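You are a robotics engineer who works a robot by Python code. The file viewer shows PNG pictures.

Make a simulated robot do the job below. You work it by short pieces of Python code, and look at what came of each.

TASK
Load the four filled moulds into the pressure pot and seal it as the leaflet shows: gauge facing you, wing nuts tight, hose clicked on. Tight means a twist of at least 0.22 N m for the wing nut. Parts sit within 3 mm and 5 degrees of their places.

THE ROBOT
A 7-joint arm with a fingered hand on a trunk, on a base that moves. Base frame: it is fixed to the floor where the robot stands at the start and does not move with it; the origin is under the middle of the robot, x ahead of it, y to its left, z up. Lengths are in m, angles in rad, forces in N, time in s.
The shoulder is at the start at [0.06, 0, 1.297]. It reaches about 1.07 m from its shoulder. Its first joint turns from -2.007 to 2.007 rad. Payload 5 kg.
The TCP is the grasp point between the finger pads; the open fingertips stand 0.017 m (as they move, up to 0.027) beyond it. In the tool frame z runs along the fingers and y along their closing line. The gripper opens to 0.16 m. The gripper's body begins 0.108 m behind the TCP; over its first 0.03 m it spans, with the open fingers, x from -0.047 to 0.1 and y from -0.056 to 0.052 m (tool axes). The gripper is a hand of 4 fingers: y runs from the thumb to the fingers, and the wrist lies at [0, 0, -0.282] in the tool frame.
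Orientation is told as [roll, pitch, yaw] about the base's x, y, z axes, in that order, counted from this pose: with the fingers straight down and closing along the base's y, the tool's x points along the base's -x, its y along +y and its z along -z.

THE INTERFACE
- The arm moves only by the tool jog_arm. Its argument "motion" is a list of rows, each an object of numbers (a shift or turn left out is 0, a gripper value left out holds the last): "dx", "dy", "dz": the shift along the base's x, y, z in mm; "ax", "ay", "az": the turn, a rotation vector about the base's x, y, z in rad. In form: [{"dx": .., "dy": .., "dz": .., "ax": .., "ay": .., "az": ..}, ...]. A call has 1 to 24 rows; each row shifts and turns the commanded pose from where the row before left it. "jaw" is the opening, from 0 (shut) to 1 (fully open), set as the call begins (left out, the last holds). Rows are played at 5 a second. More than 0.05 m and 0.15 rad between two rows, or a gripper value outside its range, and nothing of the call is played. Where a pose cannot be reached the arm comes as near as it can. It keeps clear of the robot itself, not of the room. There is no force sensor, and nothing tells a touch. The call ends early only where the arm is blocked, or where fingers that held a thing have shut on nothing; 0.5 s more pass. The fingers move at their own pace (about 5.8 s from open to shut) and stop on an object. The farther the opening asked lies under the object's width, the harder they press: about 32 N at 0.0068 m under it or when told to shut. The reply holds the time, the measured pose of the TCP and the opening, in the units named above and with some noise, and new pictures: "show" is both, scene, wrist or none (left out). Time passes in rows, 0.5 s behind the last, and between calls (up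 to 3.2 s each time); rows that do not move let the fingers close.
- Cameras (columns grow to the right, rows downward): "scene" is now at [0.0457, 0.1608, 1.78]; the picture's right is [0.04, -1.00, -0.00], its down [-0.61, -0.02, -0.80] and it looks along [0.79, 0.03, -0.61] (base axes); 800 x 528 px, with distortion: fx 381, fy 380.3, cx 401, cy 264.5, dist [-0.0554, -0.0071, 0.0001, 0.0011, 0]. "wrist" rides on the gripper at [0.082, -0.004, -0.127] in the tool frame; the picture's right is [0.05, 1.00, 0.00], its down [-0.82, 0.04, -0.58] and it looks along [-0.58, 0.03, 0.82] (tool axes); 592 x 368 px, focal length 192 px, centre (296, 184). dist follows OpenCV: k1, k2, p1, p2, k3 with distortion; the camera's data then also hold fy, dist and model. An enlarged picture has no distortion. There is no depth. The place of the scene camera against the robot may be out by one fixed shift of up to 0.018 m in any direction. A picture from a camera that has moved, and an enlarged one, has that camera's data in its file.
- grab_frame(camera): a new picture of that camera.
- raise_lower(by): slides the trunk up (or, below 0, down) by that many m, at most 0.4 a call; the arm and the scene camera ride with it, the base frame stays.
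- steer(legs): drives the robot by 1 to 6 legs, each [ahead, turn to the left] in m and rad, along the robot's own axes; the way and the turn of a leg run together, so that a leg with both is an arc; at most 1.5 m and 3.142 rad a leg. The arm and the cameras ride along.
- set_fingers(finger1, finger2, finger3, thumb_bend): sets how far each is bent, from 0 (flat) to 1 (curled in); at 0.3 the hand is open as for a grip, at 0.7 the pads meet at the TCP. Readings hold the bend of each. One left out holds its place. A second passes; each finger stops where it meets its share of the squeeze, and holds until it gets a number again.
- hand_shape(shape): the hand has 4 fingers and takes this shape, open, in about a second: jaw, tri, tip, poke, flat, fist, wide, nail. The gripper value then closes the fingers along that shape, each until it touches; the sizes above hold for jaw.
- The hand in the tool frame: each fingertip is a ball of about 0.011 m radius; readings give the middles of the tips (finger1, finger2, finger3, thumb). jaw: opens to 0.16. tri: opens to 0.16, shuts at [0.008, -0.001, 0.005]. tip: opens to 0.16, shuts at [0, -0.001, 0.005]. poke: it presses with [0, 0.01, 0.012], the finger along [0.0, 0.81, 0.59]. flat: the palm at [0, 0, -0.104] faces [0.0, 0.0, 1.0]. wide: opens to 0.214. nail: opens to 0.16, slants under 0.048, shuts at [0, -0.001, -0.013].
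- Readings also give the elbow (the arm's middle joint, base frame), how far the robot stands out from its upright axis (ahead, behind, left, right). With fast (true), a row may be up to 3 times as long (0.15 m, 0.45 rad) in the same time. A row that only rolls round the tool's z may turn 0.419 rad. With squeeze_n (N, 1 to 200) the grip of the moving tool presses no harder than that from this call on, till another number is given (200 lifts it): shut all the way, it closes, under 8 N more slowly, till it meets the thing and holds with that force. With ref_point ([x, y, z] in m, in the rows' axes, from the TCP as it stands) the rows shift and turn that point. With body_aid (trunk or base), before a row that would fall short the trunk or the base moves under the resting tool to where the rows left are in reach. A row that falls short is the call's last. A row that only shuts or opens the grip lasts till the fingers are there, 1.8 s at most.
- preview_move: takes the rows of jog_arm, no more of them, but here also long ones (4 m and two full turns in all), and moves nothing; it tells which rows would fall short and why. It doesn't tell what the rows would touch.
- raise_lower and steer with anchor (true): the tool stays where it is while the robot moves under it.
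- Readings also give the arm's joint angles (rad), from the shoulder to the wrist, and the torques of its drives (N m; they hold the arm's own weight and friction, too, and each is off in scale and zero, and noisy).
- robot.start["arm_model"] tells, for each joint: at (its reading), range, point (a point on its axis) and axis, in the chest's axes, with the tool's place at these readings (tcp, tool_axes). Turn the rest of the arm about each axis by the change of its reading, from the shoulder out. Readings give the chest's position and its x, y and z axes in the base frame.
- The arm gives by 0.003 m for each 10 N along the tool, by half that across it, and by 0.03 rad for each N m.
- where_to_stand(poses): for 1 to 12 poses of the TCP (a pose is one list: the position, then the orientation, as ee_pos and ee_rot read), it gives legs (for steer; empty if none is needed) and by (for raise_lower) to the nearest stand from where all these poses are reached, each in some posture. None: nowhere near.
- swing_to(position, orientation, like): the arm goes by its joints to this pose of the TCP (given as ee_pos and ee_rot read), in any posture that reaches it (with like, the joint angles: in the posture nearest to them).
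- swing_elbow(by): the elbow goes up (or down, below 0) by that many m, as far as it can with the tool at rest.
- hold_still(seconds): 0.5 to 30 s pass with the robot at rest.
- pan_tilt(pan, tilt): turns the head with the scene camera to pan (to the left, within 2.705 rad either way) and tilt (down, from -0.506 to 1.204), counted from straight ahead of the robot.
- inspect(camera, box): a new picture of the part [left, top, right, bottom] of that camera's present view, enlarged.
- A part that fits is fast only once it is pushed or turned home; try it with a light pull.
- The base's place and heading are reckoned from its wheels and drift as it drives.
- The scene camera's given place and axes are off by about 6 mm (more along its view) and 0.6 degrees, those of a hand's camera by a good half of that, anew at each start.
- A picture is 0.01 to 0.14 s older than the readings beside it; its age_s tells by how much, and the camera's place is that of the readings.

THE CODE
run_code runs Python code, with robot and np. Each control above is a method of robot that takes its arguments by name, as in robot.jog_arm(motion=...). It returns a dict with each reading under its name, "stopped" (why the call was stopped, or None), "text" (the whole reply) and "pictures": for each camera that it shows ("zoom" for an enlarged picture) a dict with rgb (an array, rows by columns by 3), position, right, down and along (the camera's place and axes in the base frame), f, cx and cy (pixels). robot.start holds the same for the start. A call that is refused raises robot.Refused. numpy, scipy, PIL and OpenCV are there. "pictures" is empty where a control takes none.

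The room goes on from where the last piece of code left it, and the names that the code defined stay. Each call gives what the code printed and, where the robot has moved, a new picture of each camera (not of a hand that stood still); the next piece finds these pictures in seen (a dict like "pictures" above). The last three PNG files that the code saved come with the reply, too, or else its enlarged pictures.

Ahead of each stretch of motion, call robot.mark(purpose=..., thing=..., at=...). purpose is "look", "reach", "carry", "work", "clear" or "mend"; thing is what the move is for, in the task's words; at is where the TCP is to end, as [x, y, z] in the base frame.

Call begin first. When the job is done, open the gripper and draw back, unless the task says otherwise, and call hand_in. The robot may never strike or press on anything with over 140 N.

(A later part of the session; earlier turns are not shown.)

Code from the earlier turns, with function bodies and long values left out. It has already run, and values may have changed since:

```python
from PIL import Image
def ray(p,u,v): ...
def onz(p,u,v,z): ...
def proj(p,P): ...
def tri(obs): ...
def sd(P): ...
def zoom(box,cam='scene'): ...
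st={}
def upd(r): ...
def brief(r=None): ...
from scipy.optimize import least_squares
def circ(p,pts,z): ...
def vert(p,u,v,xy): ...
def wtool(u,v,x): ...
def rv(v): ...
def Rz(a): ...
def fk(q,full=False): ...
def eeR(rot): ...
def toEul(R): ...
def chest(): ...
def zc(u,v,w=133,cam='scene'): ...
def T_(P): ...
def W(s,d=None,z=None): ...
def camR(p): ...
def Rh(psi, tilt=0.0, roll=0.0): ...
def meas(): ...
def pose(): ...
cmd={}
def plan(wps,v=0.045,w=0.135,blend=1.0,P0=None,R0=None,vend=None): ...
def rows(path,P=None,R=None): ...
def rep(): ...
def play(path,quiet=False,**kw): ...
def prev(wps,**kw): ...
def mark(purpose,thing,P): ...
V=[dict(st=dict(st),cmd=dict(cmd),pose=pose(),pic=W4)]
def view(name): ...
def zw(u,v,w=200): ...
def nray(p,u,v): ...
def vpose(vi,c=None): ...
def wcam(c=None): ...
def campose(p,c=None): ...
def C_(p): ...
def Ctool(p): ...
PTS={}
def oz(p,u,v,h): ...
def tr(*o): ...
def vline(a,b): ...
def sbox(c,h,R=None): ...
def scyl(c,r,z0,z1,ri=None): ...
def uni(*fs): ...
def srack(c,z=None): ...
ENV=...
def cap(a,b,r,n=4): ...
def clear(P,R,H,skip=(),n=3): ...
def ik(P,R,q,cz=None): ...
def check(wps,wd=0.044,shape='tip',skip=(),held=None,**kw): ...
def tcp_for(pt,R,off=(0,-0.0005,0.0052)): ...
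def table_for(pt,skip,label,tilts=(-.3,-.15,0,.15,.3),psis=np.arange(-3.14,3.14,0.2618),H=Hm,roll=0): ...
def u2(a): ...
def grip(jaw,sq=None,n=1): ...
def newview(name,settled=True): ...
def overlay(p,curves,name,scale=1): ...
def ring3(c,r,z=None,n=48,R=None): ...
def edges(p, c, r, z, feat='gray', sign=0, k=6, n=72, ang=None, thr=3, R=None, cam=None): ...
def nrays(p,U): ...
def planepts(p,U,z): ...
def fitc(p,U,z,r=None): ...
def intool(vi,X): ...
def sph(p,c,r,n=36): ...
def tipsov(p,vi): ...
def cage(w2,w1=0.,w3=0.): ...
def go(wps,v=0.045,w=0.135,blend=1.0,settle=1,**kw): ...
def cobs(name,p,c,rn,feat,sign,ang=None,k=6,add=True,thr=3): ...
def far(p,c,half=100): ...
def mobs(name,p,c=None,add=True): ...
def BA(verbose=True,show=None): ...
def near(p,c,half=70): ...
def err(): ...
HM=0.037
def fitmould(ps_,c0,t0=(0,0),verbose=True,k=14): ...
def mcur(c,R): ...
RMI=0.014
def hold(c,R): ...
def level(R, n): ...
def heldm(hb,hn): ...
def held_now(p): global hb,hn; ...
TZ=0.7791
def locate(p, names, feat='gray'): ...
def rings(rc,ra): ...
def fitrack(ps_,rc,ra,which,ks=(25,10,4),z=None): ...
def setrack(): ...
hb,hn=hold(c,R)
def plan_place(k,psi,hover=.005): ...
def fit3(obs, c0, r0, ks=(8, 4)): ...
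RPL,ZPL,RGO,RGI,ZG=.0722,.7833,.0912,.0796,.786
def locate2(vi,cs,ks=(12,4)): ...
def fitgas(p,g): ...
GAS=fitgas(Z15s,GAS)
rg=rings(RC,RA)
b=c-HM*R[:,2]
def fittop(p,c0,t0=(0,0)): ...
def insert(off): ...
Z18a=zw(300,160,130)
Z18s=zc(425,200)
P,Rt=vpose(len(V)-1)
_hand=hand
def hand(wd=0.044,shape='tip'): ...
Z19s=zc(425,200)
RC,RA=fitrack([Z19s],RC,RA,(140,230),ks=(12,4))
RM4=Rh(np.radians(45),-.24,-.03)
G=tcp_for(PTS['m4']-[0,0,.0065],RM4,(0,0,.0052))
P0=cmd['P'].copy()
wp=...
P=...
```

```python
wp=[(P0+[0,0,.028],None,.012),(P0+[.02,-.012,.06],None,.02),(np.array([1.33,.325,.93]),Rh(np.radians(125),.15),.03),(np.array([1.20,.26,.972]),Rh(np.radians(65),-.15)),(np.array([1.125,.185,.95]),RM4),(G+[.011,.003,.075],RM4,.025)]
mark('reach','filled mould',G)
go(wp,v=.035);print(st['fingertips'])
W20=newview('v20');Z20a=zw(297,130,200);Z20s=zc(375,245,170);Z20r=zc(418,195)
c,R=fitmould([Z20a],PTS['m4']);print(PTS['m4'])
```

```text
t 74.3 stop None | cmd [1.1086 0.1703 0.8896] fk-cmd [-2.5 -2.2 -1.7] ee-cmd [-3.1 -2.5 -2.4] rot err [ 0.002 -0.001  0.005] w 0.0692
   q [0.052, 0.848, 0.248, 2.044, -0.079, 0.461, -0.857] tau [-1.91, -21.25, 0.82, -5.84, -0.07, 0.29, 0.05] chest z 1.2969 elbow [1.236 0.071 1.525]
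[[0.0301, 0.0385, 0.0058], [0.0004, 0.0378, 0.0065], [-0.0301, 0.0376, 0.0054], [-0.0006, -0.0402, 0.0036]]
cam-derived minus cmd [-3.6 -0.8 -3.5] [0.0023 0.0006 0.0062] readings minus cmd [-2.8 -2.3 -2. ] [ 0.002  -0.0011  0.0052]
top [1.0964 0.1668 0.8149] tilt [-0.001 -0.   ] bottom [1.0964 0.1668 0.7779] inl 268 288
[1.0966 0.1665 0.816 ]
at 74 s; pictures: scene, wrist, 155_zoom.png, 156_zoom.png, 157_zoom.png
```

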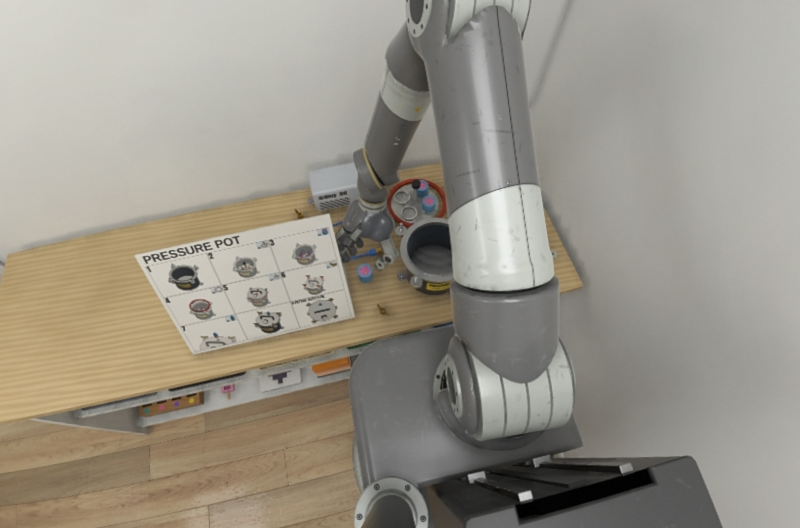

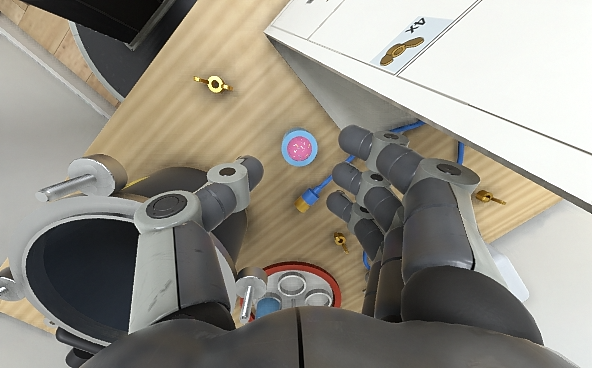

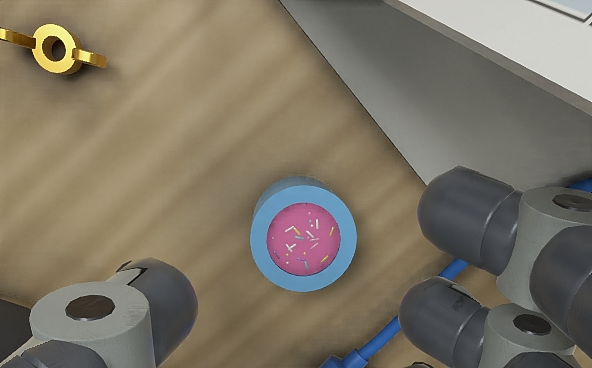

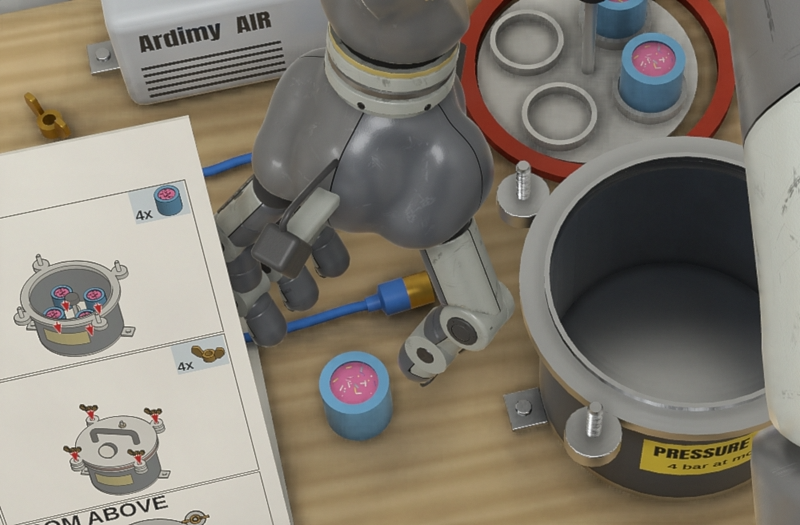

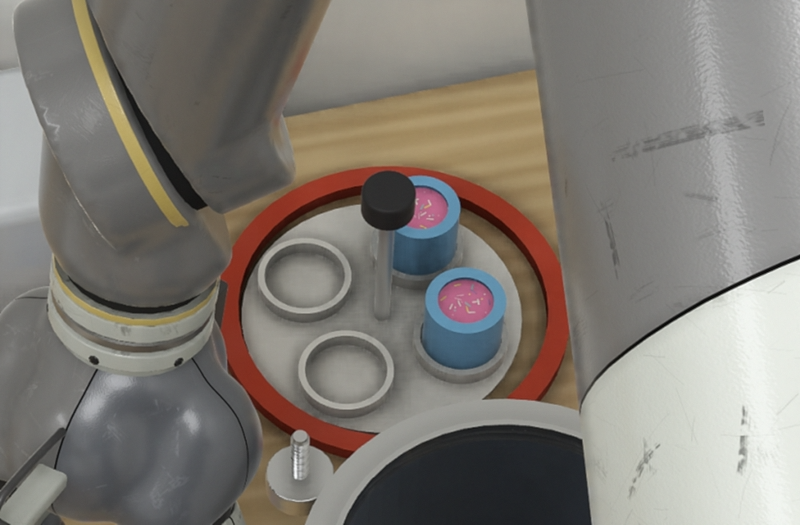

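```python
RC,RA=fitrack([Z20r],RC,RA,(140,230),ks=(8,4));setrack()
G=tcp_for(c-[0,0,.007],RM4,(0,0,.0052))-err()*0.75
go([(G+[0.003,0,0.03],RM4,.02),(G,RM4)],v=0.012,blend=0.7,settle=0)
W21=newview('v21');Z21a=zw(300,172,130)
x=fittop(Z21a,c);print(intool(len(V)-1,x[:3]-[0,0,.007]))
```

```text
rack [ 1.2906  0.3694 50.5502] 144 144
t 76.1 stop None | cmd [1.0997 0.1689 0.8148] fk-cmd [-1.  -1.6 -1.6] ee-cmd [-0.9 -1.1 -1.4] rot err [ 0.002 -0.001  0.005] w 0.0692
   q [0.021, 1.035, 0.225, 1.957, -0.07, 0.344, -0.824] tau [-2.65, -23.01, 0.51, -4.51, 0.07, 0.22, 0.27] chest z 1.2969 elbow [1.232 0.11  1.46 ]
cam-derived minus cmd [-1.2 -1.8 -1.7] [ 0.002  -0.0007  0.0051] readings minus cmd [-1.  -1.3 -1.5] [ 0.0019 -0.0009  0.0047]
top [1.0967 0.1652 0.8157] tilt [ 0.001 -0.001] 216 216
[ 0.0018 -0.0003  0.0051]
at 76 s; pictures: scene, wrist, 161_zoom.png
```

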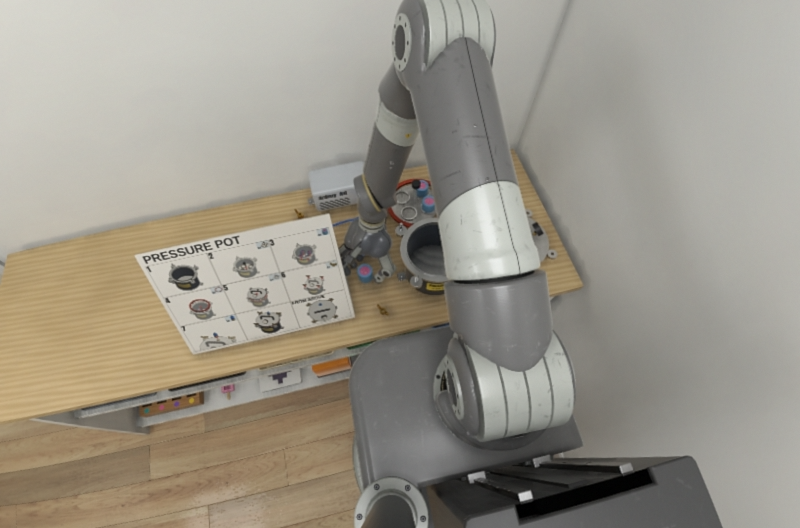

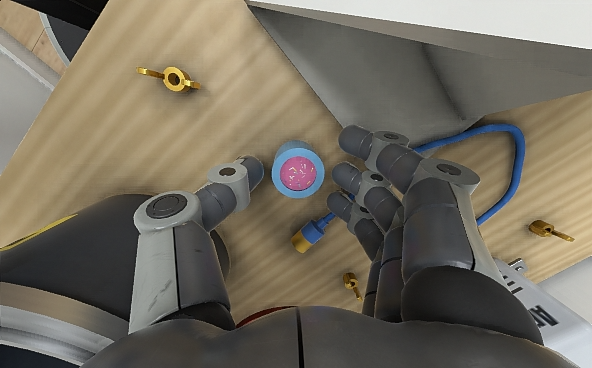

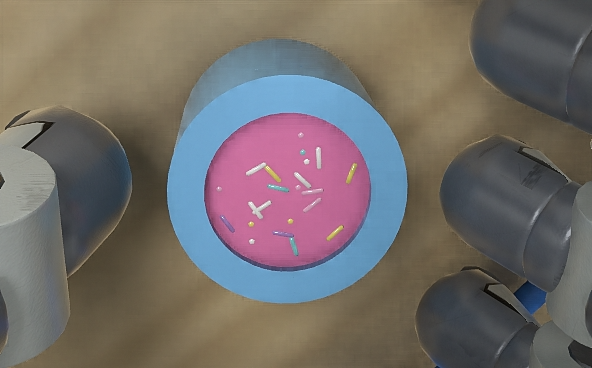

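```python
Z21f=zw(170,80,110);Z21h=zw(325,250,150);Z21c=zw(540,235,100)
mobs('m4',Z21a,x[:3]);mobs('m4',Z20a,c)
def gripmove(dP,jaw,sq):
    P=cmd['P']+dP;r=play([(P,cmd['R'])]*2,jaw=jaw,squeeze_n=sq,quiet=True);print('t',st['clock'],'w',st['gripper_width'],'tips',st['fingertips'],st['bend'])
gripmove(cmd['R'][:,0]*.0015,0,8)
```

```text
m4 wrist 16 [1.0966 0.1652 0.0202] 72/72
m4 wrist 15 [1.0963 0.1668 0.0202] 72/72
t 77.0 w 0.0361 tips [[0.0303, 0.0286, 0.006], [0.0005, 0.0281, 0.0061], [-0.03, 0.0296, 0.0063], [0.0005, -0.0315, 0.0041]] [0.61, 0.61, 0.61, 0.61]
at 77 s; pictures: scene, wrist, 163_zoom.png, 164_zoom.png, 165_zoom.png
```

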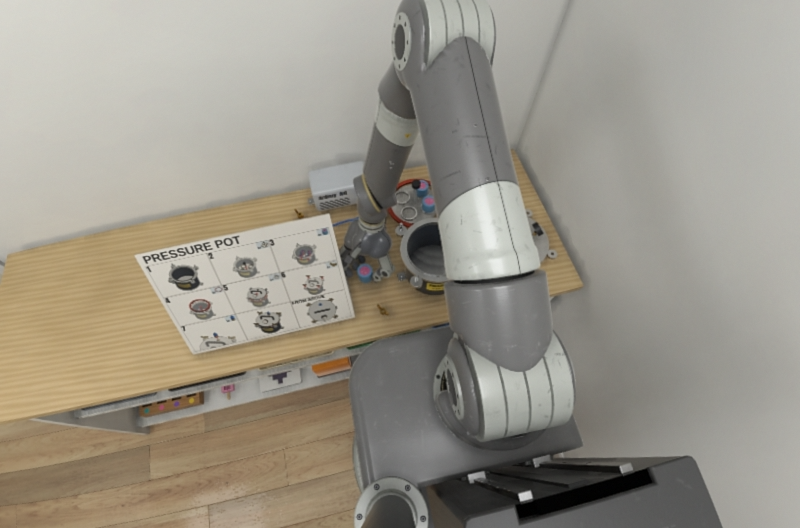

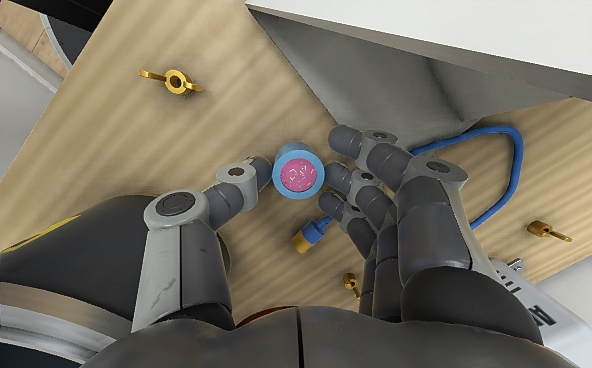

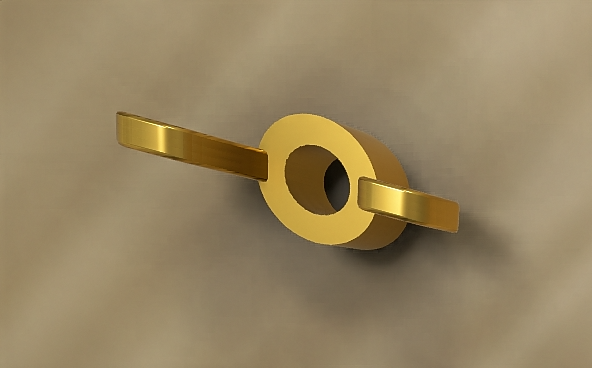

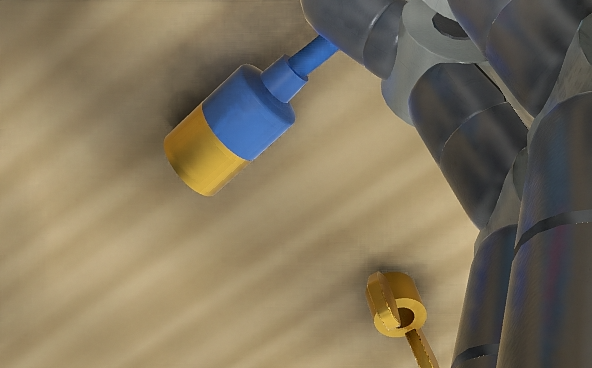

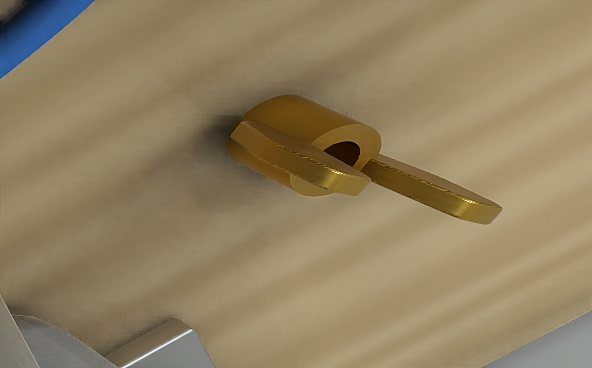

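```python
r=grip(0,8)
W22=newview('v22');Z22a=zw(300,172,130)
c,R=fitmould([Z22a],x[:3]);hb,hn=hold(c,R);print(hb,hn);ENV.pop('m4',None)
ENV['coupler']=sbox([1.137,.228,TZ+.01],[.022,.012,.011])
PP,RP=plan_place(230,52);P0=cmd['P'].copy();zc_=P0[2]+.04
wp=[(P0+[0.002,0.002,0.034],None,0.012),(np.r_[1.108,.235,zc_],plan_place(230,42)[1]),(np.r_[1.145,.315,zc_],plan_place(230,55)[1]),(np.r_[1.215,.338,zc_-.005],plan_place(230,62)[1]),(PP+[-0.006,0,0.012],RP),(PP,RP,0.008)]
Hh=cage(.036);Hh['held']=np.array(heldm(hb,hn))
for i,(P,R) in enumerate(plan(wp,v=.025)): print(i,P,clear(P,R,Hh))
prev(wp,v=.025)
```

```text
t 77.7 w 0.0323 None tips [[0.0301, 0.0193, 0.0055], [0.0008, 0.0304, 0.006], [-0.0303, 0.0188, 0.0059], [0.0005, -0.0315, 0.0041]] [0.66, 0.6, 0.66, 0.6]
cam-derived minus cmd [-1.  -0.4 -2.2] [ 0.0021 -0.0012  0.0055] readings minus cmd [-0.6 -0.7 -0.9] [ 0.0037 -0.0008  0.0047]
top [1.0966 0.1667 0.8158] tilt [ 0.01  -0.011] bottom [1.097  0.1671 0.7788] inl 287 288
[-0.0075 -0.0005  0.0342] [ 0.2495  0.0314 -0.9679]
0 [1.0989 0.1681 0.8181] [(4, 'table', 'held'), (10, 'coupler', 'f3'), (19, 'leaflet', 'palm')]
1 [1.0993 0.1685 0.8264] [(12, 'table', 'held'), (13, 'coupler', 'f3'), (18, 'leaflet', 'palm')]
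2 [1.1    0.1693 0.8378] [(16, 'leaflet', 'palm'), (21, 'coupler', 'f3'), (24, 'table', 'held')]
3 [1.1013 0.1764 0.8468] [(18, 'leaflet', 'palm'), (25, 'coupler', 'f3'), (25, 'pot', 'th')]
4 [1.1034 0.1943 0.8514] [(19, 'coupler', 'held'), (21, 'leaflet', 'cam'), (24, 'pot', 'th')]
5 [1.1064 0.2181 0.8536] [(13, 'leaflet', 'cam'), (18, 'coupler', 'held'), (27, 'pot', 'th')]
6 [1.1121 0.2411 0.8549] [(19, 'leaflet', 'cam'), (19, 'studs', 'th'), (20, 'coupler', 'held')]
7 [1.1211 0.2633 0.8552] [(9, 'studs', 'th'), (21, 'coupler', 'held'), (30, 'nutH', 'held')]
8 [1.1312 0.2852 0.8552] [(16, 'studs', 'th'), (19, 'nutH', 'held'), (33, 'coupler', 'held')]
9 [1.1429 0.3054 0.855 ] [(19, 'nutH', 'held'), (34, 'studs', 'th'), (36, 'compressor', 'f3')]
10 [1.1603 0.3192 0.8541] [(18, 'nutH', 'held'), (25, 'compressor', 'f3'), (40, 'table', 'held')]
11 [1.1826 0.3273 0.8525] [(16, 'nutH', 'held'), (17, 'compressor', 'f3'), (38, 'gasket', 'held')]
12 [1.2055 0.334  0.8506] [(18, 'compressor', 'f3'), (22, 'nutH', 'held'), (26, 'rack', 'held')]
13 [1.2289 0.3369 0.8478] [(22, 'rack', 'held'), (28, 'gasket', 'held'), (33, 'compressor', 'f2')]
14 [1.2492 0.3366 0.8436] [(17, 'rack', 'held'), (24, 'gasket', 'held'), (27, 'p320', 'th')]
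15 [1.2603 0.3363 0.8379] [(9, 'rack', 'f3'), (17, 'p320', 'th'), (19, 'gasket', 'held')]
16 [1.2632 0.3363 0.833 ] [(6, 'rack', 'f3'), (13, 'p320', 'th'), (15, 'gasket', 'held')]
17 [1.2641 0.3363 0.8313] [(5, 'rack', 'held'), (11, 'p320', 'th'), (14, 'gasket', 'held')]
18 rows: every row is in reach
at 78 s; pictures: scene, wrist, 170_zoom.png
```

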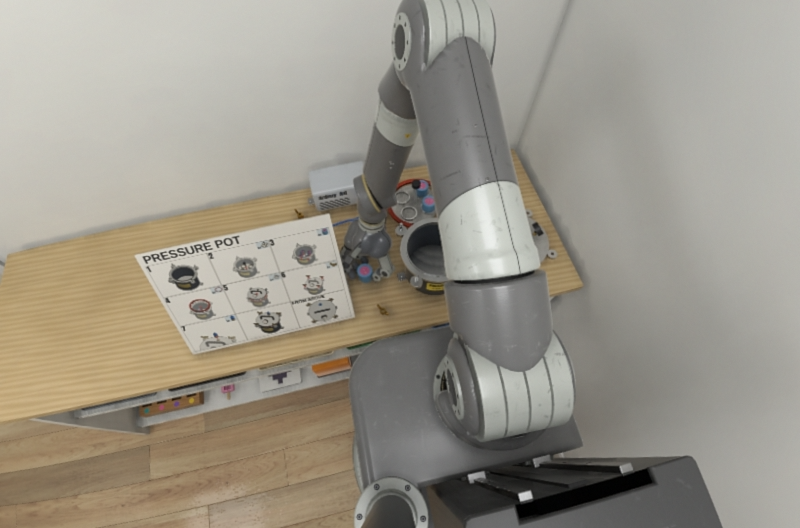

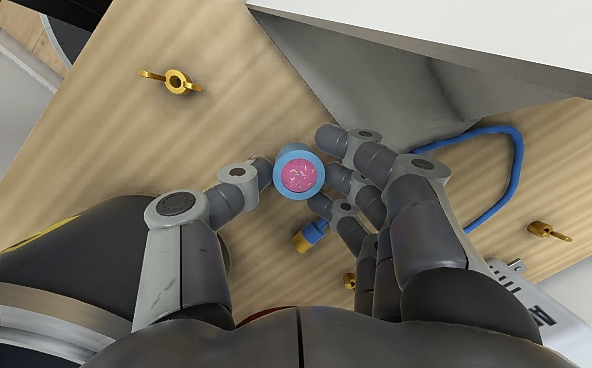

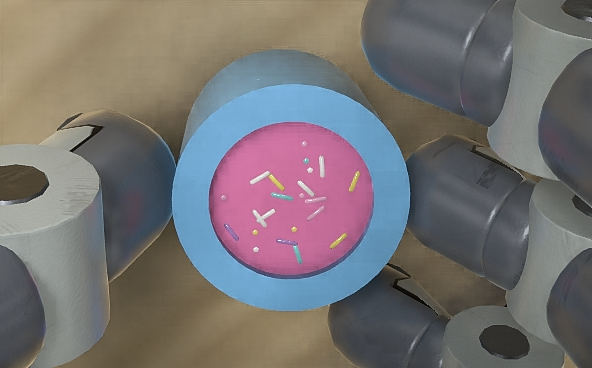

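```python
def mk(x): return [(P0+[0.003,0.002,0.034],None,0.012)]+[(np.r_[a[0],a[1],a[2]],plan_place(230,a[3]*1000)[1]) for a in x.reshape(-1,4)]+[(PP+[-0.006,0,0.012],RP),(PP,RP,0.008)]
A_=np.vstack(list(Hh.values()))
def score(x,keys=('leaflet','studs','pot','compressor','nutH','coupler','support')):
    X=np.vstack([P+A_[:,:3]@R.T for P,R in plan(mk(x),v=.01,w=.05,blend=2.5)[6:-4]]);rr=np.tile(A_[:,3],len(X)//len(A_))
    d=np.array([(ENV[k](X)-rr).min() for k in keys]);return -np.log(np.exp(-d/.002).sum())*.002,d
xb=np.array([[1.108,.235,zc_,.042],[1.145,.315,zc_,.055],[1.215,.338,zc_-.005,.062]]).ravel();sb=score(xb)[0];rng=np.random.default_rng(0)
for i in range(300):
    xx=xb+rng.normal(size=12)*.004*(rng.random(12)<.4);xx[2::4]=np.minimum(xx[2::4],zc_+.02);s=score(xx)[0]
    if s>sb:xb,sb=xx,s
print(xb.reshape(-1,4),score(xb));wp=mk(xb);prev(wp,v=.025)
```

```text
[[1.1061 0.2308 0.8752 0.0529]
 [1.1043 0.314  0.8752 0.0696]
 [1.1949 0.3144 0.8732 0.0789]] (np.float64(0.019323263678370353), array([0.0203, 0.023 , 0.0229, 0.0363, 0.035 , 0.0254, 0.0806]))
20 rows: every row is in reach
at 78 s; pictures: scene, wrist
```

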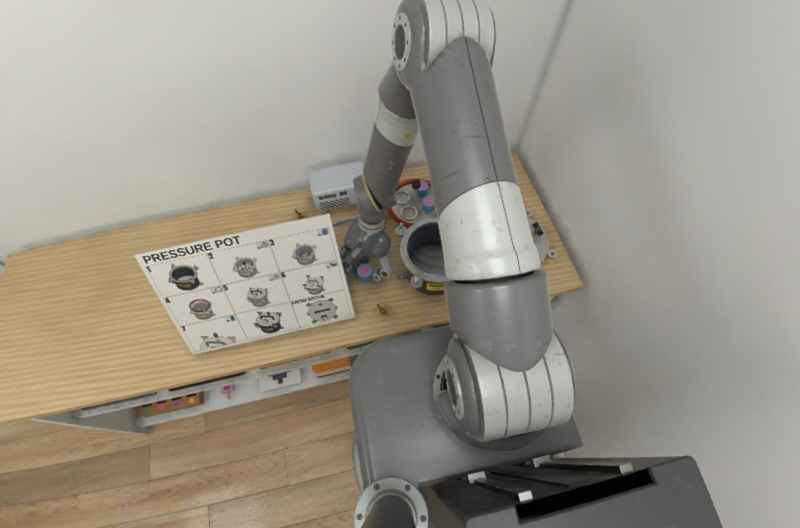

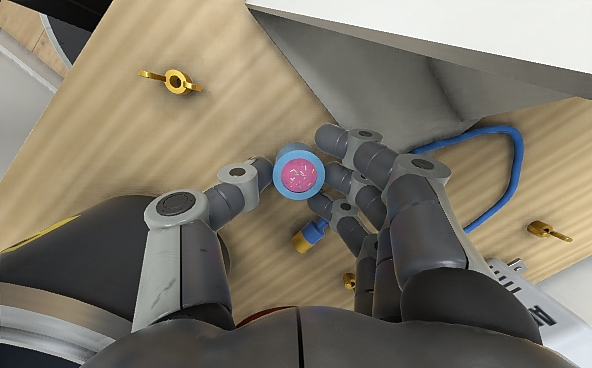

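```python
r=upd(robot.hold_still(seconds=0.8));print(st['fingertips'])
PP,RP=plan_place(230,54,.006)
wp=[(P0+[0.003,0.002,0.034],None,0.012),(np.r_[1.107,.231,.872],plan_place(230,52)[1]),(np.r_[1.112,.305,.872],plan_place(230,64)[1]),(np.r_[1.195,.32,.868],plan_place(230,68)[1]),(PP+[-0.006,0,0.012],RP),(PP,RP,0.008)]
print(min(clear(P,R,Hh)[0] for P,R in plan(wp,v=.025)[3:-4]))
ft=np.array(st['fingertips'])
if ft[1,1]-ft[3,1]<0.0605:
    mark('carry','filled mould',PP-[0,0,.014])
    go(wp,v=0.025,settle=2);print(st['fingertips'])
    W23=newview('v23');Z23a=zw(300,165,130);Z23s=zc(410,200);Z23b=zw(300,175,280)
    c,R=held_now(Z23a)
```

```text
[[0.0301, 0.0084, 0.0062], [-0.0001, 0.0309, 0.0053], [-0.0307, 0.0091, 0.0062], [0.0005, -0.0315, 0.0041]]
(17, 'leaflet', 'palm')
at 79 s; pictures: scene, wrist
```

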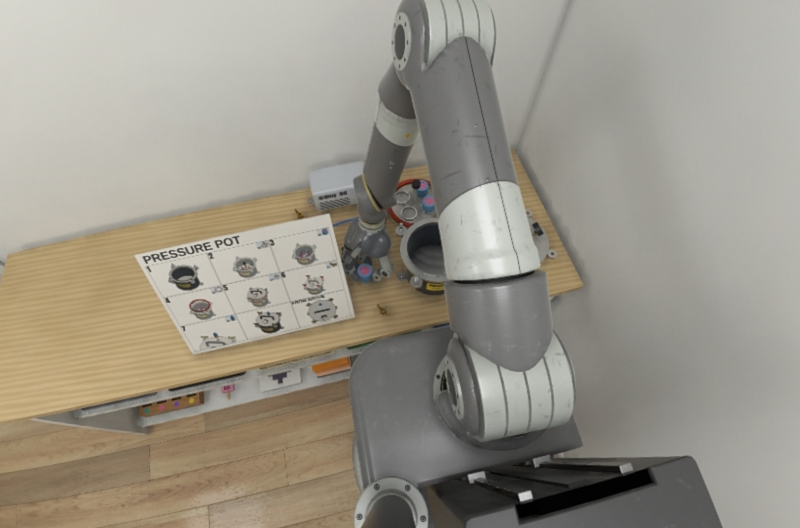

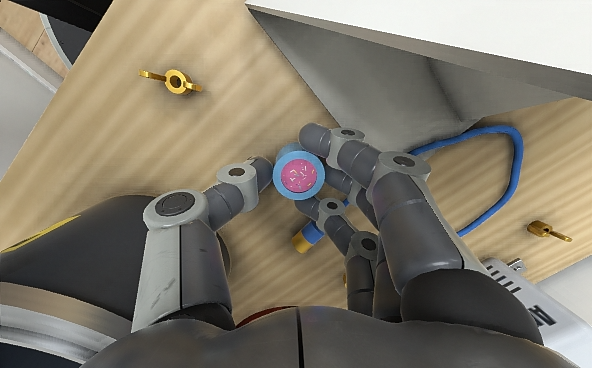

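```python
r=upd(robot.hold_still(seconds=0.8));print(st['fingertips'],st['gripper_width'])
ft=np.array(st['fingertips'])
def carry3():
    global W23,Z23a,Z23s,Z23b,c,R
    mark('carry','filled mould',PP-[0,0,.014])
    go(wp,v=0.025,settle=2);print(st['fingertips'])
    W23=newview('v23');Z23a=zw(300,165,130);Z23s=zc(410,200);Z23b=zw(300,175,280)
    c,R=held_now(Z23a)
if ft[1,1]-ft[3,1]<0.0605: carry3()
```

```text
[[0.0302, 0.0062, 0.0051], [0.0003, 0.0304, 0.0059], [-0.0298, 0.006, 0.005], [0.0001, -0.0294, 0.0026]] 0.0239
t 83.7 stop None | cmd [1.2641 0.3363 0.8323] fk-cmd [-0.4 -1.8 -1.7] ee-cmd [-1.  -0.6 -0.3] rot err [0.004 0.001 0.007] w 0.0208
   q [0.232, 1.21, 0.192, 1.325, -0.318, 0.967, -1.351] tau [-2.09, -28.47, 0.5, -9.05, 0.07, 0.31, 0.13] chest z 1.2973 elbow [1.309 0.124 1.398]
[[0.0295, 0.005, 0.005], [0.0003, 0.0304, 0.0059], [-0.0301, 0.0038, 0.0052], [-0.0003, -0.028, 0.0041]]
cam-derived minus cmd [-0.9 -0.1 -2.3] [ 0.0028 -0.0004  0.0076] readings minus cmd [-0.7 -1.2 -1. ] [0.004  0.0008 0.0065]
top [1.261  0.3363 0.8325] tilt [-0.046  0.006] bottom [1.2608 0.3346 0.7955] inl 250 251
in hand [-0.0066  0.0004  0.0348] [ 0.2065  0.0554 -0.9769]
at 84 s; pictures: scene, wrist, 180_zoom.png, 181_zoom.png, 182_zoom.png
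```

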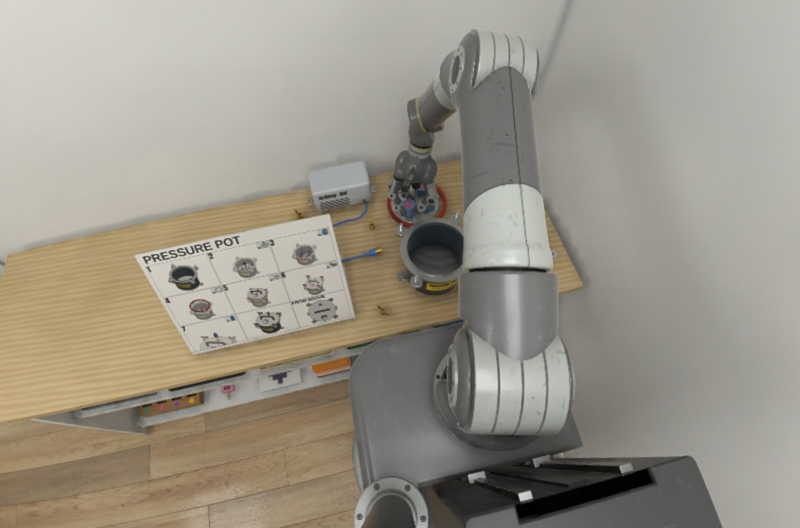

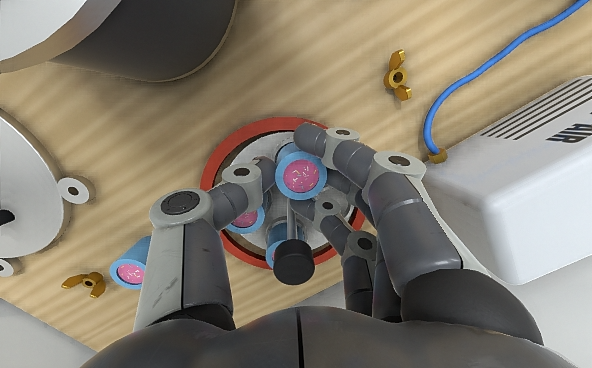

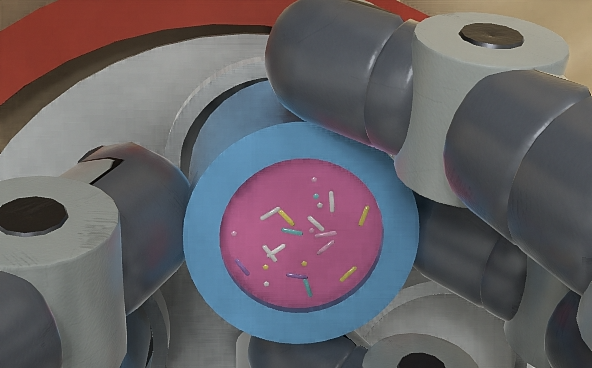

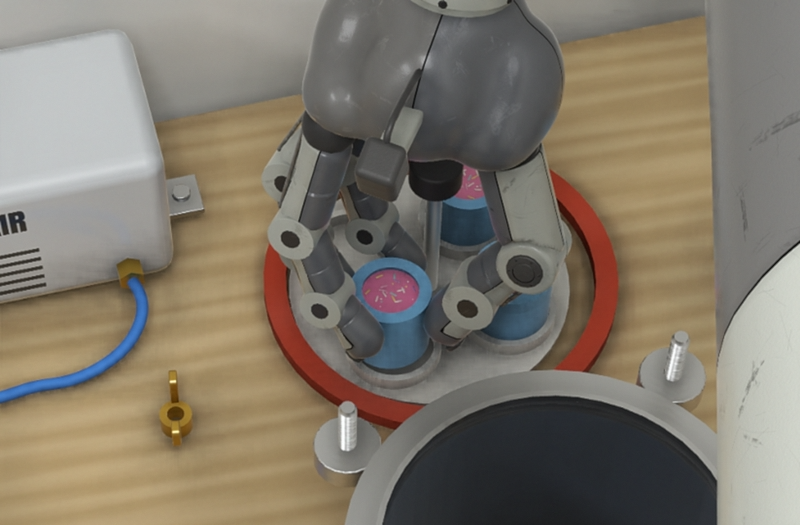

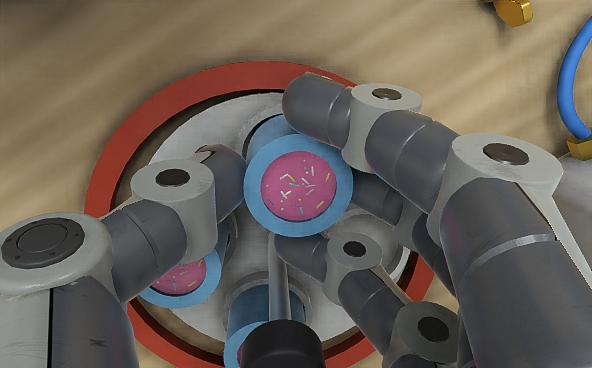

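```python
rg=rings(RC,RA);Z23c=zw(130,265,110)
locate2(len(V)-1,[(Z23a,rg[230],.02071,'gray',1,near(Z23a,rg[230],90),1),(Z23a,np.r_[RC,ZPL],RPL,'gray',-1,near(Z23a,RC,60),1),(Z23b,np.r_[GAS,ZG],RGI,'red',1,near(Z23b,GAS,50),.7),(Z23b,np.r_[GAS,ZG],RGO,'red',-1,far(Z23b,GAS,120),.7),(Z23c,PTS['m3'],.02004,'cyan',-1,far(Z23c,PTS['m3'],90),.7)])
c,R=held_now(Z23a);b=c-HM*R[:,2];print('offset',(b-rg[230])*1000)
print('scene top',mobs('x',Z23s,c,add=False))
overlay(Z23a,mcur(c,R)+[ring3(rg[230],.0207),ring3(RC,RPL,ZPL,120)],'a.png',1.5)
im=overlay(Z23s,mcur(c,R)+[ring3(rg[230],.0207)],'c.png',3);Image.fromarray(im[700:1200,800:1550]).save('c.png')
```

```text
view corr [ 1.   1.6  0.5 -4.9  5.9 -1. ] ['31/38', '32/33', '0/41', '16/19', '59/60']
top [1.2608 0.3371 0.8334] tilt [-0.051  0.013] bottom [1.2603 0.3352 0.7965] inl 250 250
in hand [-0.0066  0.0004  0.0348] [ 0.2063  0.0551 -0.9769]
offset [-2.4643 -0.4136  5.2235]
x scene None [1.2611 0.3361 0.0196] 63/72
scene top [1.2611 0.3361 0.8334 0.0196]
at 84 s; pictures: a.png, c.png
```

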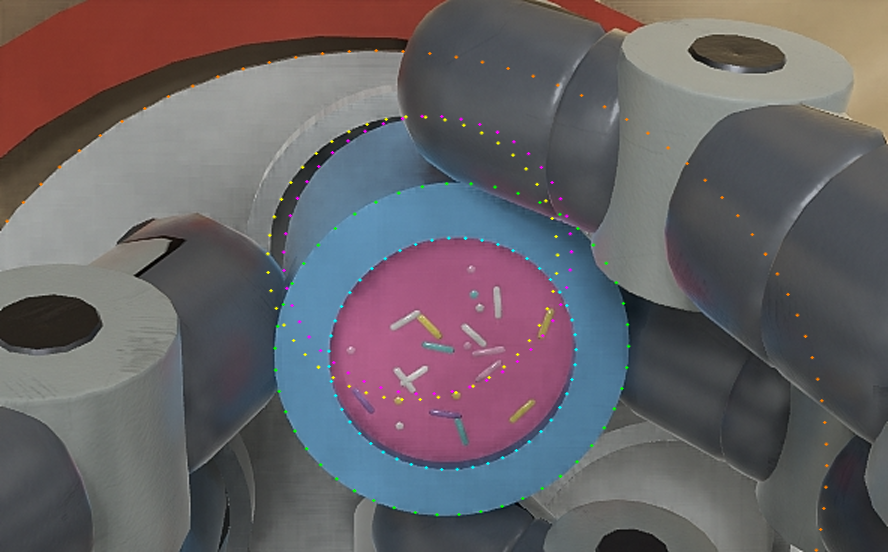

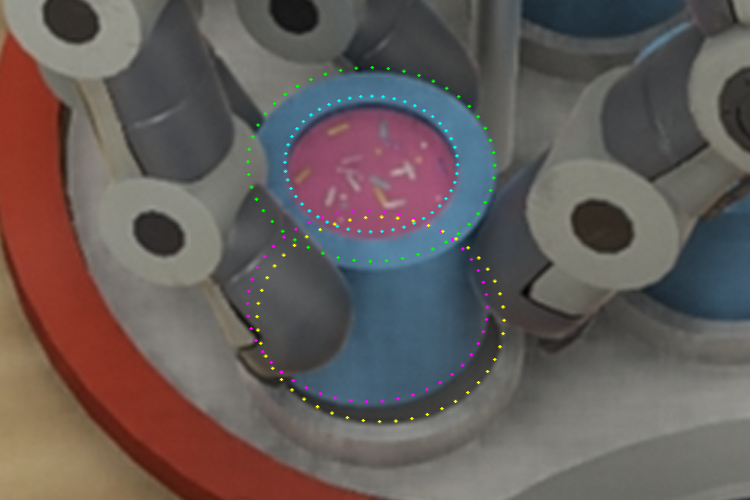

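```python
def about(dR,pt_tool,dP):
    R=dR@cmd['R'];return cmd['P']+cmd['R']@pt_tool+np.array(dP)-R@pt_tool,R
go([about(rv([.036,-.007,0]),hb,[.0023,.0003,-.0018])],v=0.002,w=.02,blend=0.3,settle=1)
W24=newview('v24');Z24a=zw(300,165,130);Z24s=zc(410,200);Z24b=zw(300,175,280);Z24c=zw(130,258,110)
def joint(vi,cs,zs,zw_,k):
    locate2(vi,cs);c,R=held_now(zw_)
    # slide along the wrist ray until the scene camera agrees
    o,_=campose(zw_);d=(c-HM*R[:,2]-o);d/=np.linalg.norm(d)
    obs=[(0,.02004,edges(zs,c,.02,c[2],'cyan',-1,k=5,ang=far(zs,c,80),R=R)),(0,RMI,edges(zs,c,RMI,c[2],'cyan',1,k=5,ang=near(zs,c,80),R=R)),(HM,.02004,edges(zs,c-HM*R[:,2],.02,c[2]-HM,'cyan',-1,k=5,ang=near(zs,c,60),R=R,thr=1))]
    f=lambda t:np.concatenate([np.linalg.norm(planepts(zs,U,(c+t*d-h*R[:,2])[2])-(c+t*d-h*R[:,2])[:2],axis=1)-r for h,r,U in obs])
    s=least_squares(f,[0.],x_scale=.001,loss='cauchy',f_scale=.0003);b=c-HM*R[:,2]
    print('offset',(b-rg[k])*1000,'scene says slide',s.x*1000,'->',(b+s.x*d-rg[k])*1000);return b-rg[k],b+s.x*d-rg[k]
o1,o2=joint(len(V)-1,[(Z24a,rg[230],.02071,'gray',1,near(Z24a,rg[230],90),1),(Z24a,np.r_[RC,ZPL],RPL,'gray',-1,near(Z24a,RC,60),1),(Z24b,np.r_[GAS,ZG],RGO,'red',-1,far(Z24b,GAS,120),.5),(Z24c,PTS['m3'],.02004,'cyan',-1,far(Z24c,PTS['m3'],90),.3)],Z24s,Z24a,230)
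```

```text
t 85.0 stop None | cmd [1.2661 0.3353 0.8305] fk-cmd [-1.9 -0.9 -1.5] ee-cmd [-1.8  0.1 -1.5] rot err [-0.001  0.001  0.002] w 0.0208
   q [0.237, 1.194, 0.194, 1.365, -0.304, 0.901, -1.328] tau [-2.01, -27.61, 0.12, -8.88, 0.0, 0.4, 0.03] chest z 1.2973 elbow [1.312 0.12  1.407]
cam-derived minus cmd [-1.   0.6 -0.5] [-0.0005  0.      0.0036] readings minus cmd [-1.8 -0.4 -1.5] [-0.0012  0.0008  0.0016]
view corr [ 0.6  1.1  1.2 -4.7  3.5 -1.5] ['29/36', '31/33', '18/23', '56/56']
top [1.2621 0.3364 0.8324] tilt [-0.02   0.003] bottom [1.262  0.3356 0.7954] inl 249 249
in hand [-0.0066  0.0004  0.0348] [ 0.2064  0.056  -0.9769]
offset [-0.8071  0.0216  4.1574] scene says slide [2.1239] -> [-0.6048  0.5914  2.1215]
at 85 s; pictures: scene, wrist, 188_zoom.png, 189_zoom.png, 190_zoom.png
```

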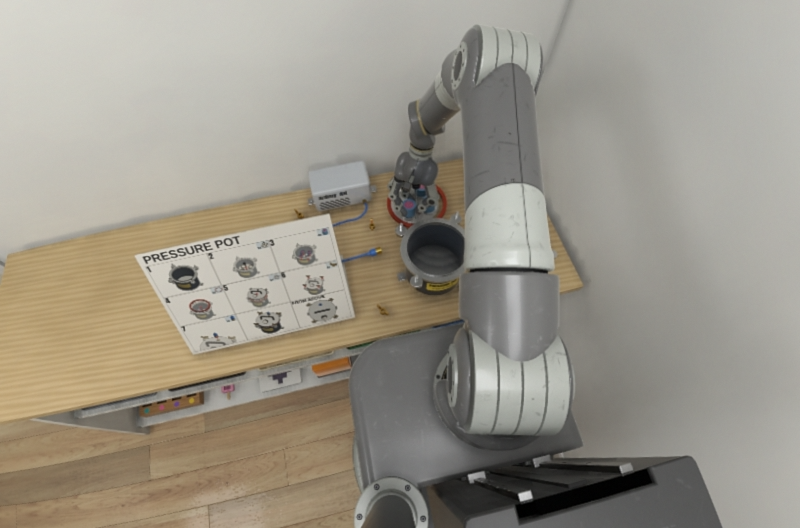

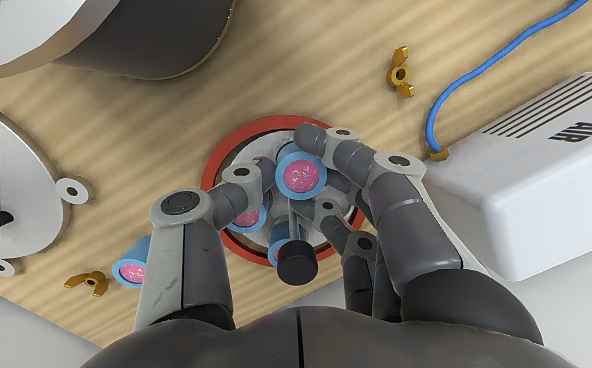

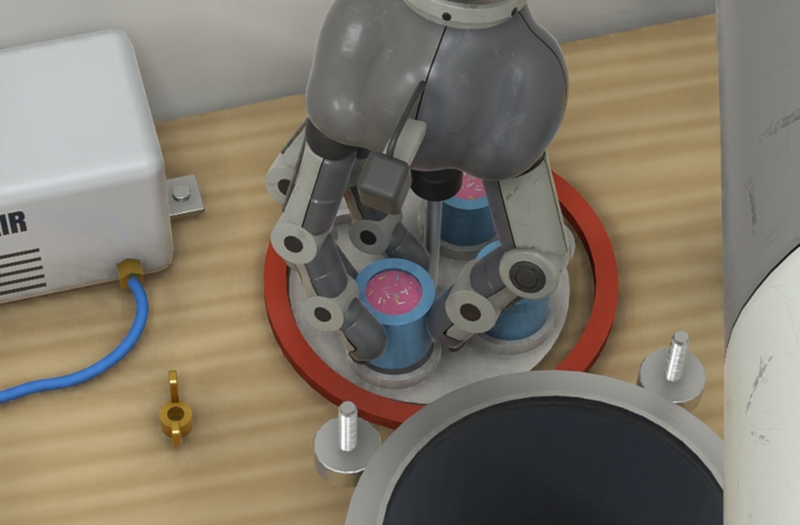

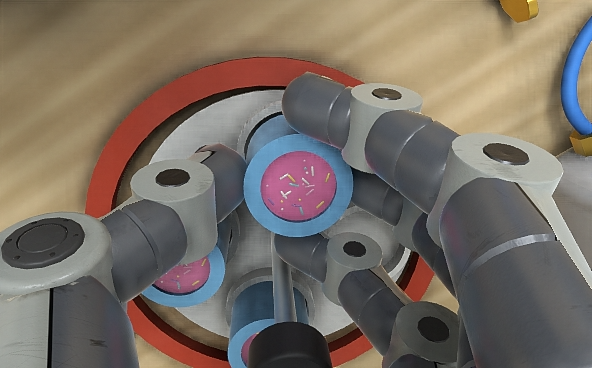

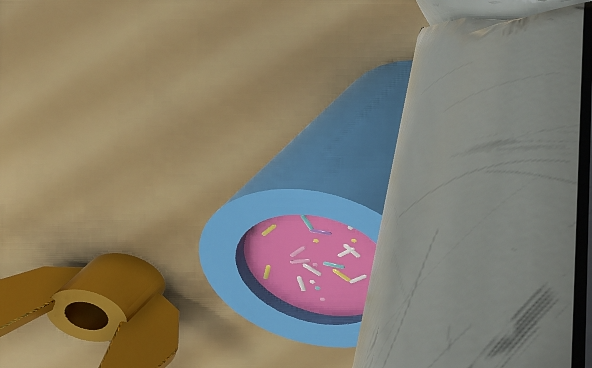

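```python
insert((o1+o2)/2)
W25=newview('v25');Z25a=zw(300,165,130);Z25s=zc(410,200)
P,Rt=vpose(len(V)-1);print('expected top',P+Rt@(hb+HM*hn));x=fittop(Z25a,P+Rt@(hb+HM*hn));print(rg[230])
```

```text
t 86.2 stop None | cmd [1.2668 0.335  0.8201] fk-cmd [-0.2 -1.6  0.3] ee-cmd [-1.4 -1.7  0.3] rot err [-0.001  0.     0.001] w 0.0208
   q [0.239, 1.211, 0.192, 1.356, -0.304, 0.892, -1.328] tau [-1.74, -28.68, 0.21, -8.39, 0.04, 0.31, 0.13] chest z 1.2973 elbow [1.311 0.121 1.399]
cam-derived minus cmd [-0.7 -1.  -0.8] [-0.0021  0.001   0.0029] readings minus cmd [-0.8 -1.7  0.3] [-0.0014  0.0002  0.0013]
expected top [1.2637 0.3344 0.8217]
top [1.2637 0.3346 0.8215] tilt [-0.005 -0.002] 216 216
[1.2628 0.3356 0.7913]
at 86 s; pictures: scene, wrist, 194_zoom.png, 195_zoom.png
```

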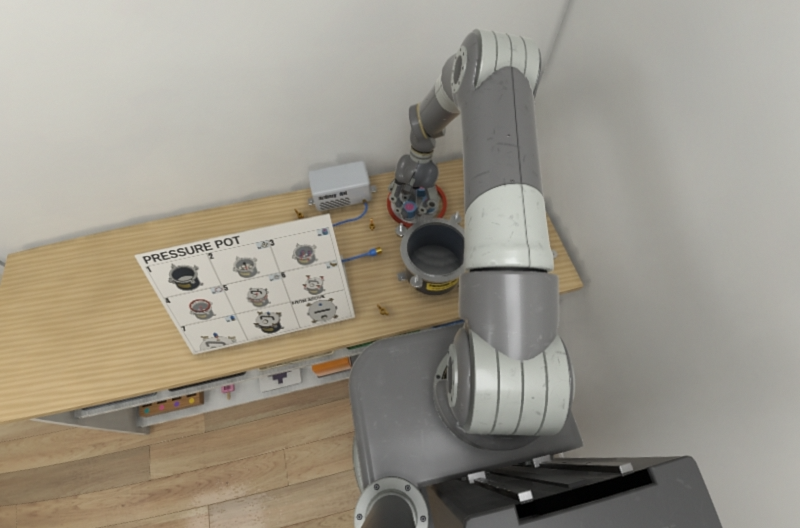

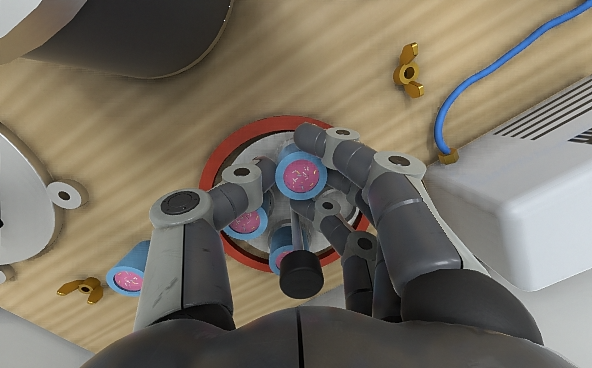

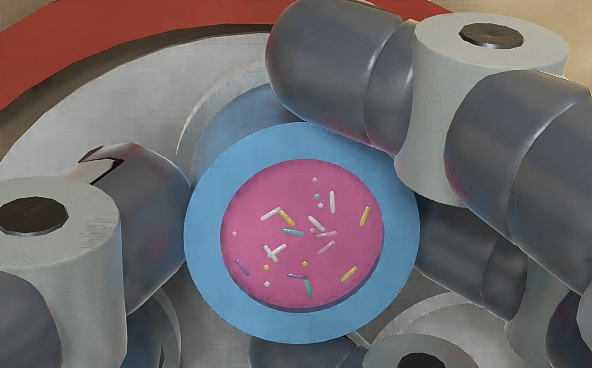

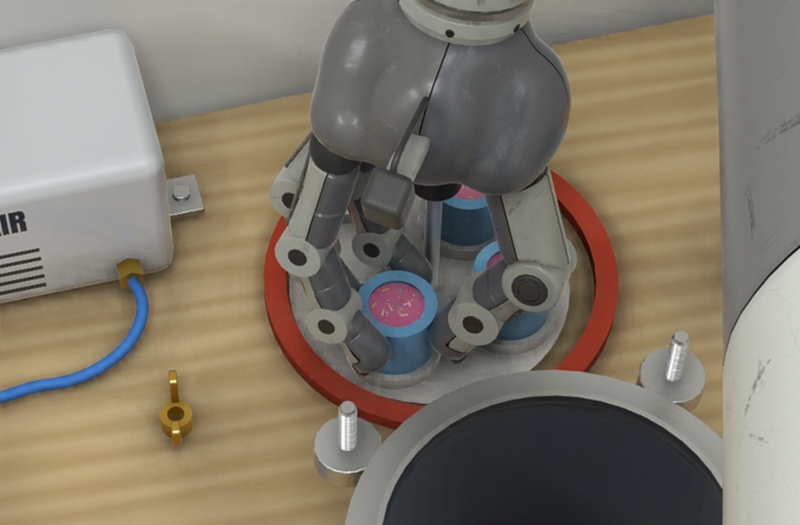

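```python
mark('clear','filled mould',cmd['P']+[0,0,.03])
r=upd(robot.set_fingers(finger1=.3,finger2=.56,finger3=.56,thumb_bend=.57));print(st['fingertips'],st['bend'],st['clock'])
ENV['p230']=None;setrack()
RM3=Rh(np.radians(130),0.0);G=tcp_for(PTS['m3']-[0,0,.007],RM3,(0,0,.0052));P0=cmd['P'].copy()
wp=[(P0+[0,0,.028],None,.012),(P0+[-.012,-.004,.06],None,.02),(P0+[-.008,-.004,.10],None,.025),(np.array([1.36,.34,.925]),Rh(np.radians(95),-.08)),(G+[-.01,0,.075],RM3),(G+[0,0.0,.03],RM3,.02)]
for i,(P,R) in enumerate(plan(wp+[(G,RM3,.01)],v=.035)): print(i,P,clear(P,R,cage(.05,min(.008+.0055*i,.16),min(.008+.0055*i,.055))))
prev(wp,v=.035)
for psi in (130,135,140,145,150):
    R=Rh(np.radians(psi));print(psi,clear(tcp_for(rg[140]+[0,0,.022],R),R,cage(.046,.16,.01)))
```

```text
[[0.03, 0.0213, 0.0109], [-0.0001, 0.0383, 0.0059], [-0.0302, 0.0108, 0.0053], [-0.0001, -0.0403, 0.0043]] [0.64, 0.56, 0.7, 0.56] 87.5
0 [1.2668 0.335  0.8233] [(1, 'p230', 'f1'), (6, 'p320', 'th'), (6, 'rack', 'f3')]
1 [1.2668 0.335  0.8321] [(2, 'p230', 'f3'), (8, 'p320', 'th'), (8, 'rack', 'f3')]
2 [1.266  0.3348 0.8448] [(8, 'p230', 'f3'), (11, 'rack', 'f3'), (15, 'p320', 'th')]
3 [1.262  0.3334 0.8605] [(16, 'rack', 'f3'), (21, 'p230', 'f3'), (29, 'p320', 'th')]
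4 [1.2575 0.3317 0.8802] [(15, 'rack', 'f3'), (40, 'p230', 'f3'), (48, 'p320', 'th')]
5 [1.2577 0.3311 0.9023] [(19, 'rack', 'f3'), (54, 'pot', 'th'), (62, 'p230', 'f3')]
6 [1.2668 0.3318 0.9173] [(24, 'rack', 'f3'), (63, 'pot', 'th'), (72, 'studs', 'th')]
7 [1.2834 0.3332 0.9213] [(22, 'rack', 'f3'), (73, 'pot', 'th'), (73, 'studs', 'th')]
8 [1.3021 0.3349 0.9222] [(21, 'rack', 'f3'), (77, 'pot', 'f1'), (77, 'studs', 'th')]
9 [1.3209 0.3365 0.9231] [(22, 'rack', 'f3'), (72, 'pot', 'f1'), (85, 'studs', 'th')]
10 [1.3396 0.3382 0.924 ] [(23, 'rack', 'f3'), (68, 'pot', 'f1'), (85, 'p320', 'f3')]
11 [1.3586 0.3392 0.923 ] [(26, 'rack', 'f3'), (66, 'pot', 'f1'), (73, 'studs', 'f1')]
12 [1.3781 0.339  0.9179] [(32, 'rack', 'f3'), (60, 'studs', 'f1'), (62, 'pot', 'f1')]
13 [1.3979 0.3379 0.9101] [(42, 'rack', 'f3'), (48, 'studs', 'f1'), (58, 'pot', 'f1')]
14 [1.4178 0.3368 0.9023] [(38, 'studs', 'f1'), (54, 'rack', 'f3'), (60, 'pot', 'f1')]
15 [1.4371 0.3357 0.8941] [(41, 'studs', 'f1'), (61, 'm3', 'th'), (68, 'pot', 'f1')]
16 [1.4504 0.3351 0.8814] [(49, 'm3', 'th'), (49, 'studs', 'f1'), (69, 'p320', 'f3')]
17 [1.4566 0.335  0.8634] [(33, 'm3', 'th'), (53, 'studs', 'f1'), (63, 'p320', 'f3')]
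18 [1.4598 0.335  0.8466] [(18, 'm3', 'f2'), (50, 'gasket', 'f3'), (50, 'nutR', 'th')]
19 [1.4609 0.335  0.8342] [(8, 'm3', 'f2'), (38, 'table', 'th'), (40, 'gasket', 'f3')]
20 [1.4609 0.335  0.8242] [(4, 'm3', 'f2'), (28, 'table', 'th'), (32, 'gasket', 'f3')]
21 [1.4609 0.335  0.8169] [(4, 'm3', 'f2'), (21, 'table', 'th'), (27, 'gasket', 'f3')]
22 [1.4609 0.335  0.8143] [(4, 'm3', 'f2'), (18, 'table', 'th'), (25, 'gasket', 'f3')]
20 rows: every row is in reach
130 [(2, 'p50', 'th'), (10, 'rack', 'th'), (16, 'gasket', 'f3')]
135 [(6, 'p50', 'th'), (10, 'rack', 'th'), (16, 'gasket', 'f3')]
140 [(10, 'p50', 'th'), (10, 'rack', 'th'), (13, 'p230', 'f2')]
145 [(9, 'p230', 'f2'), (10, 'rack', 'th'), (14, 'p50', 'th')]
150 [(5, 'p230', 'f2'), (10, 'rack', 'th'), (16, 'gasket', 'f3')]
at 87 s; pictures: scene, wrist
```

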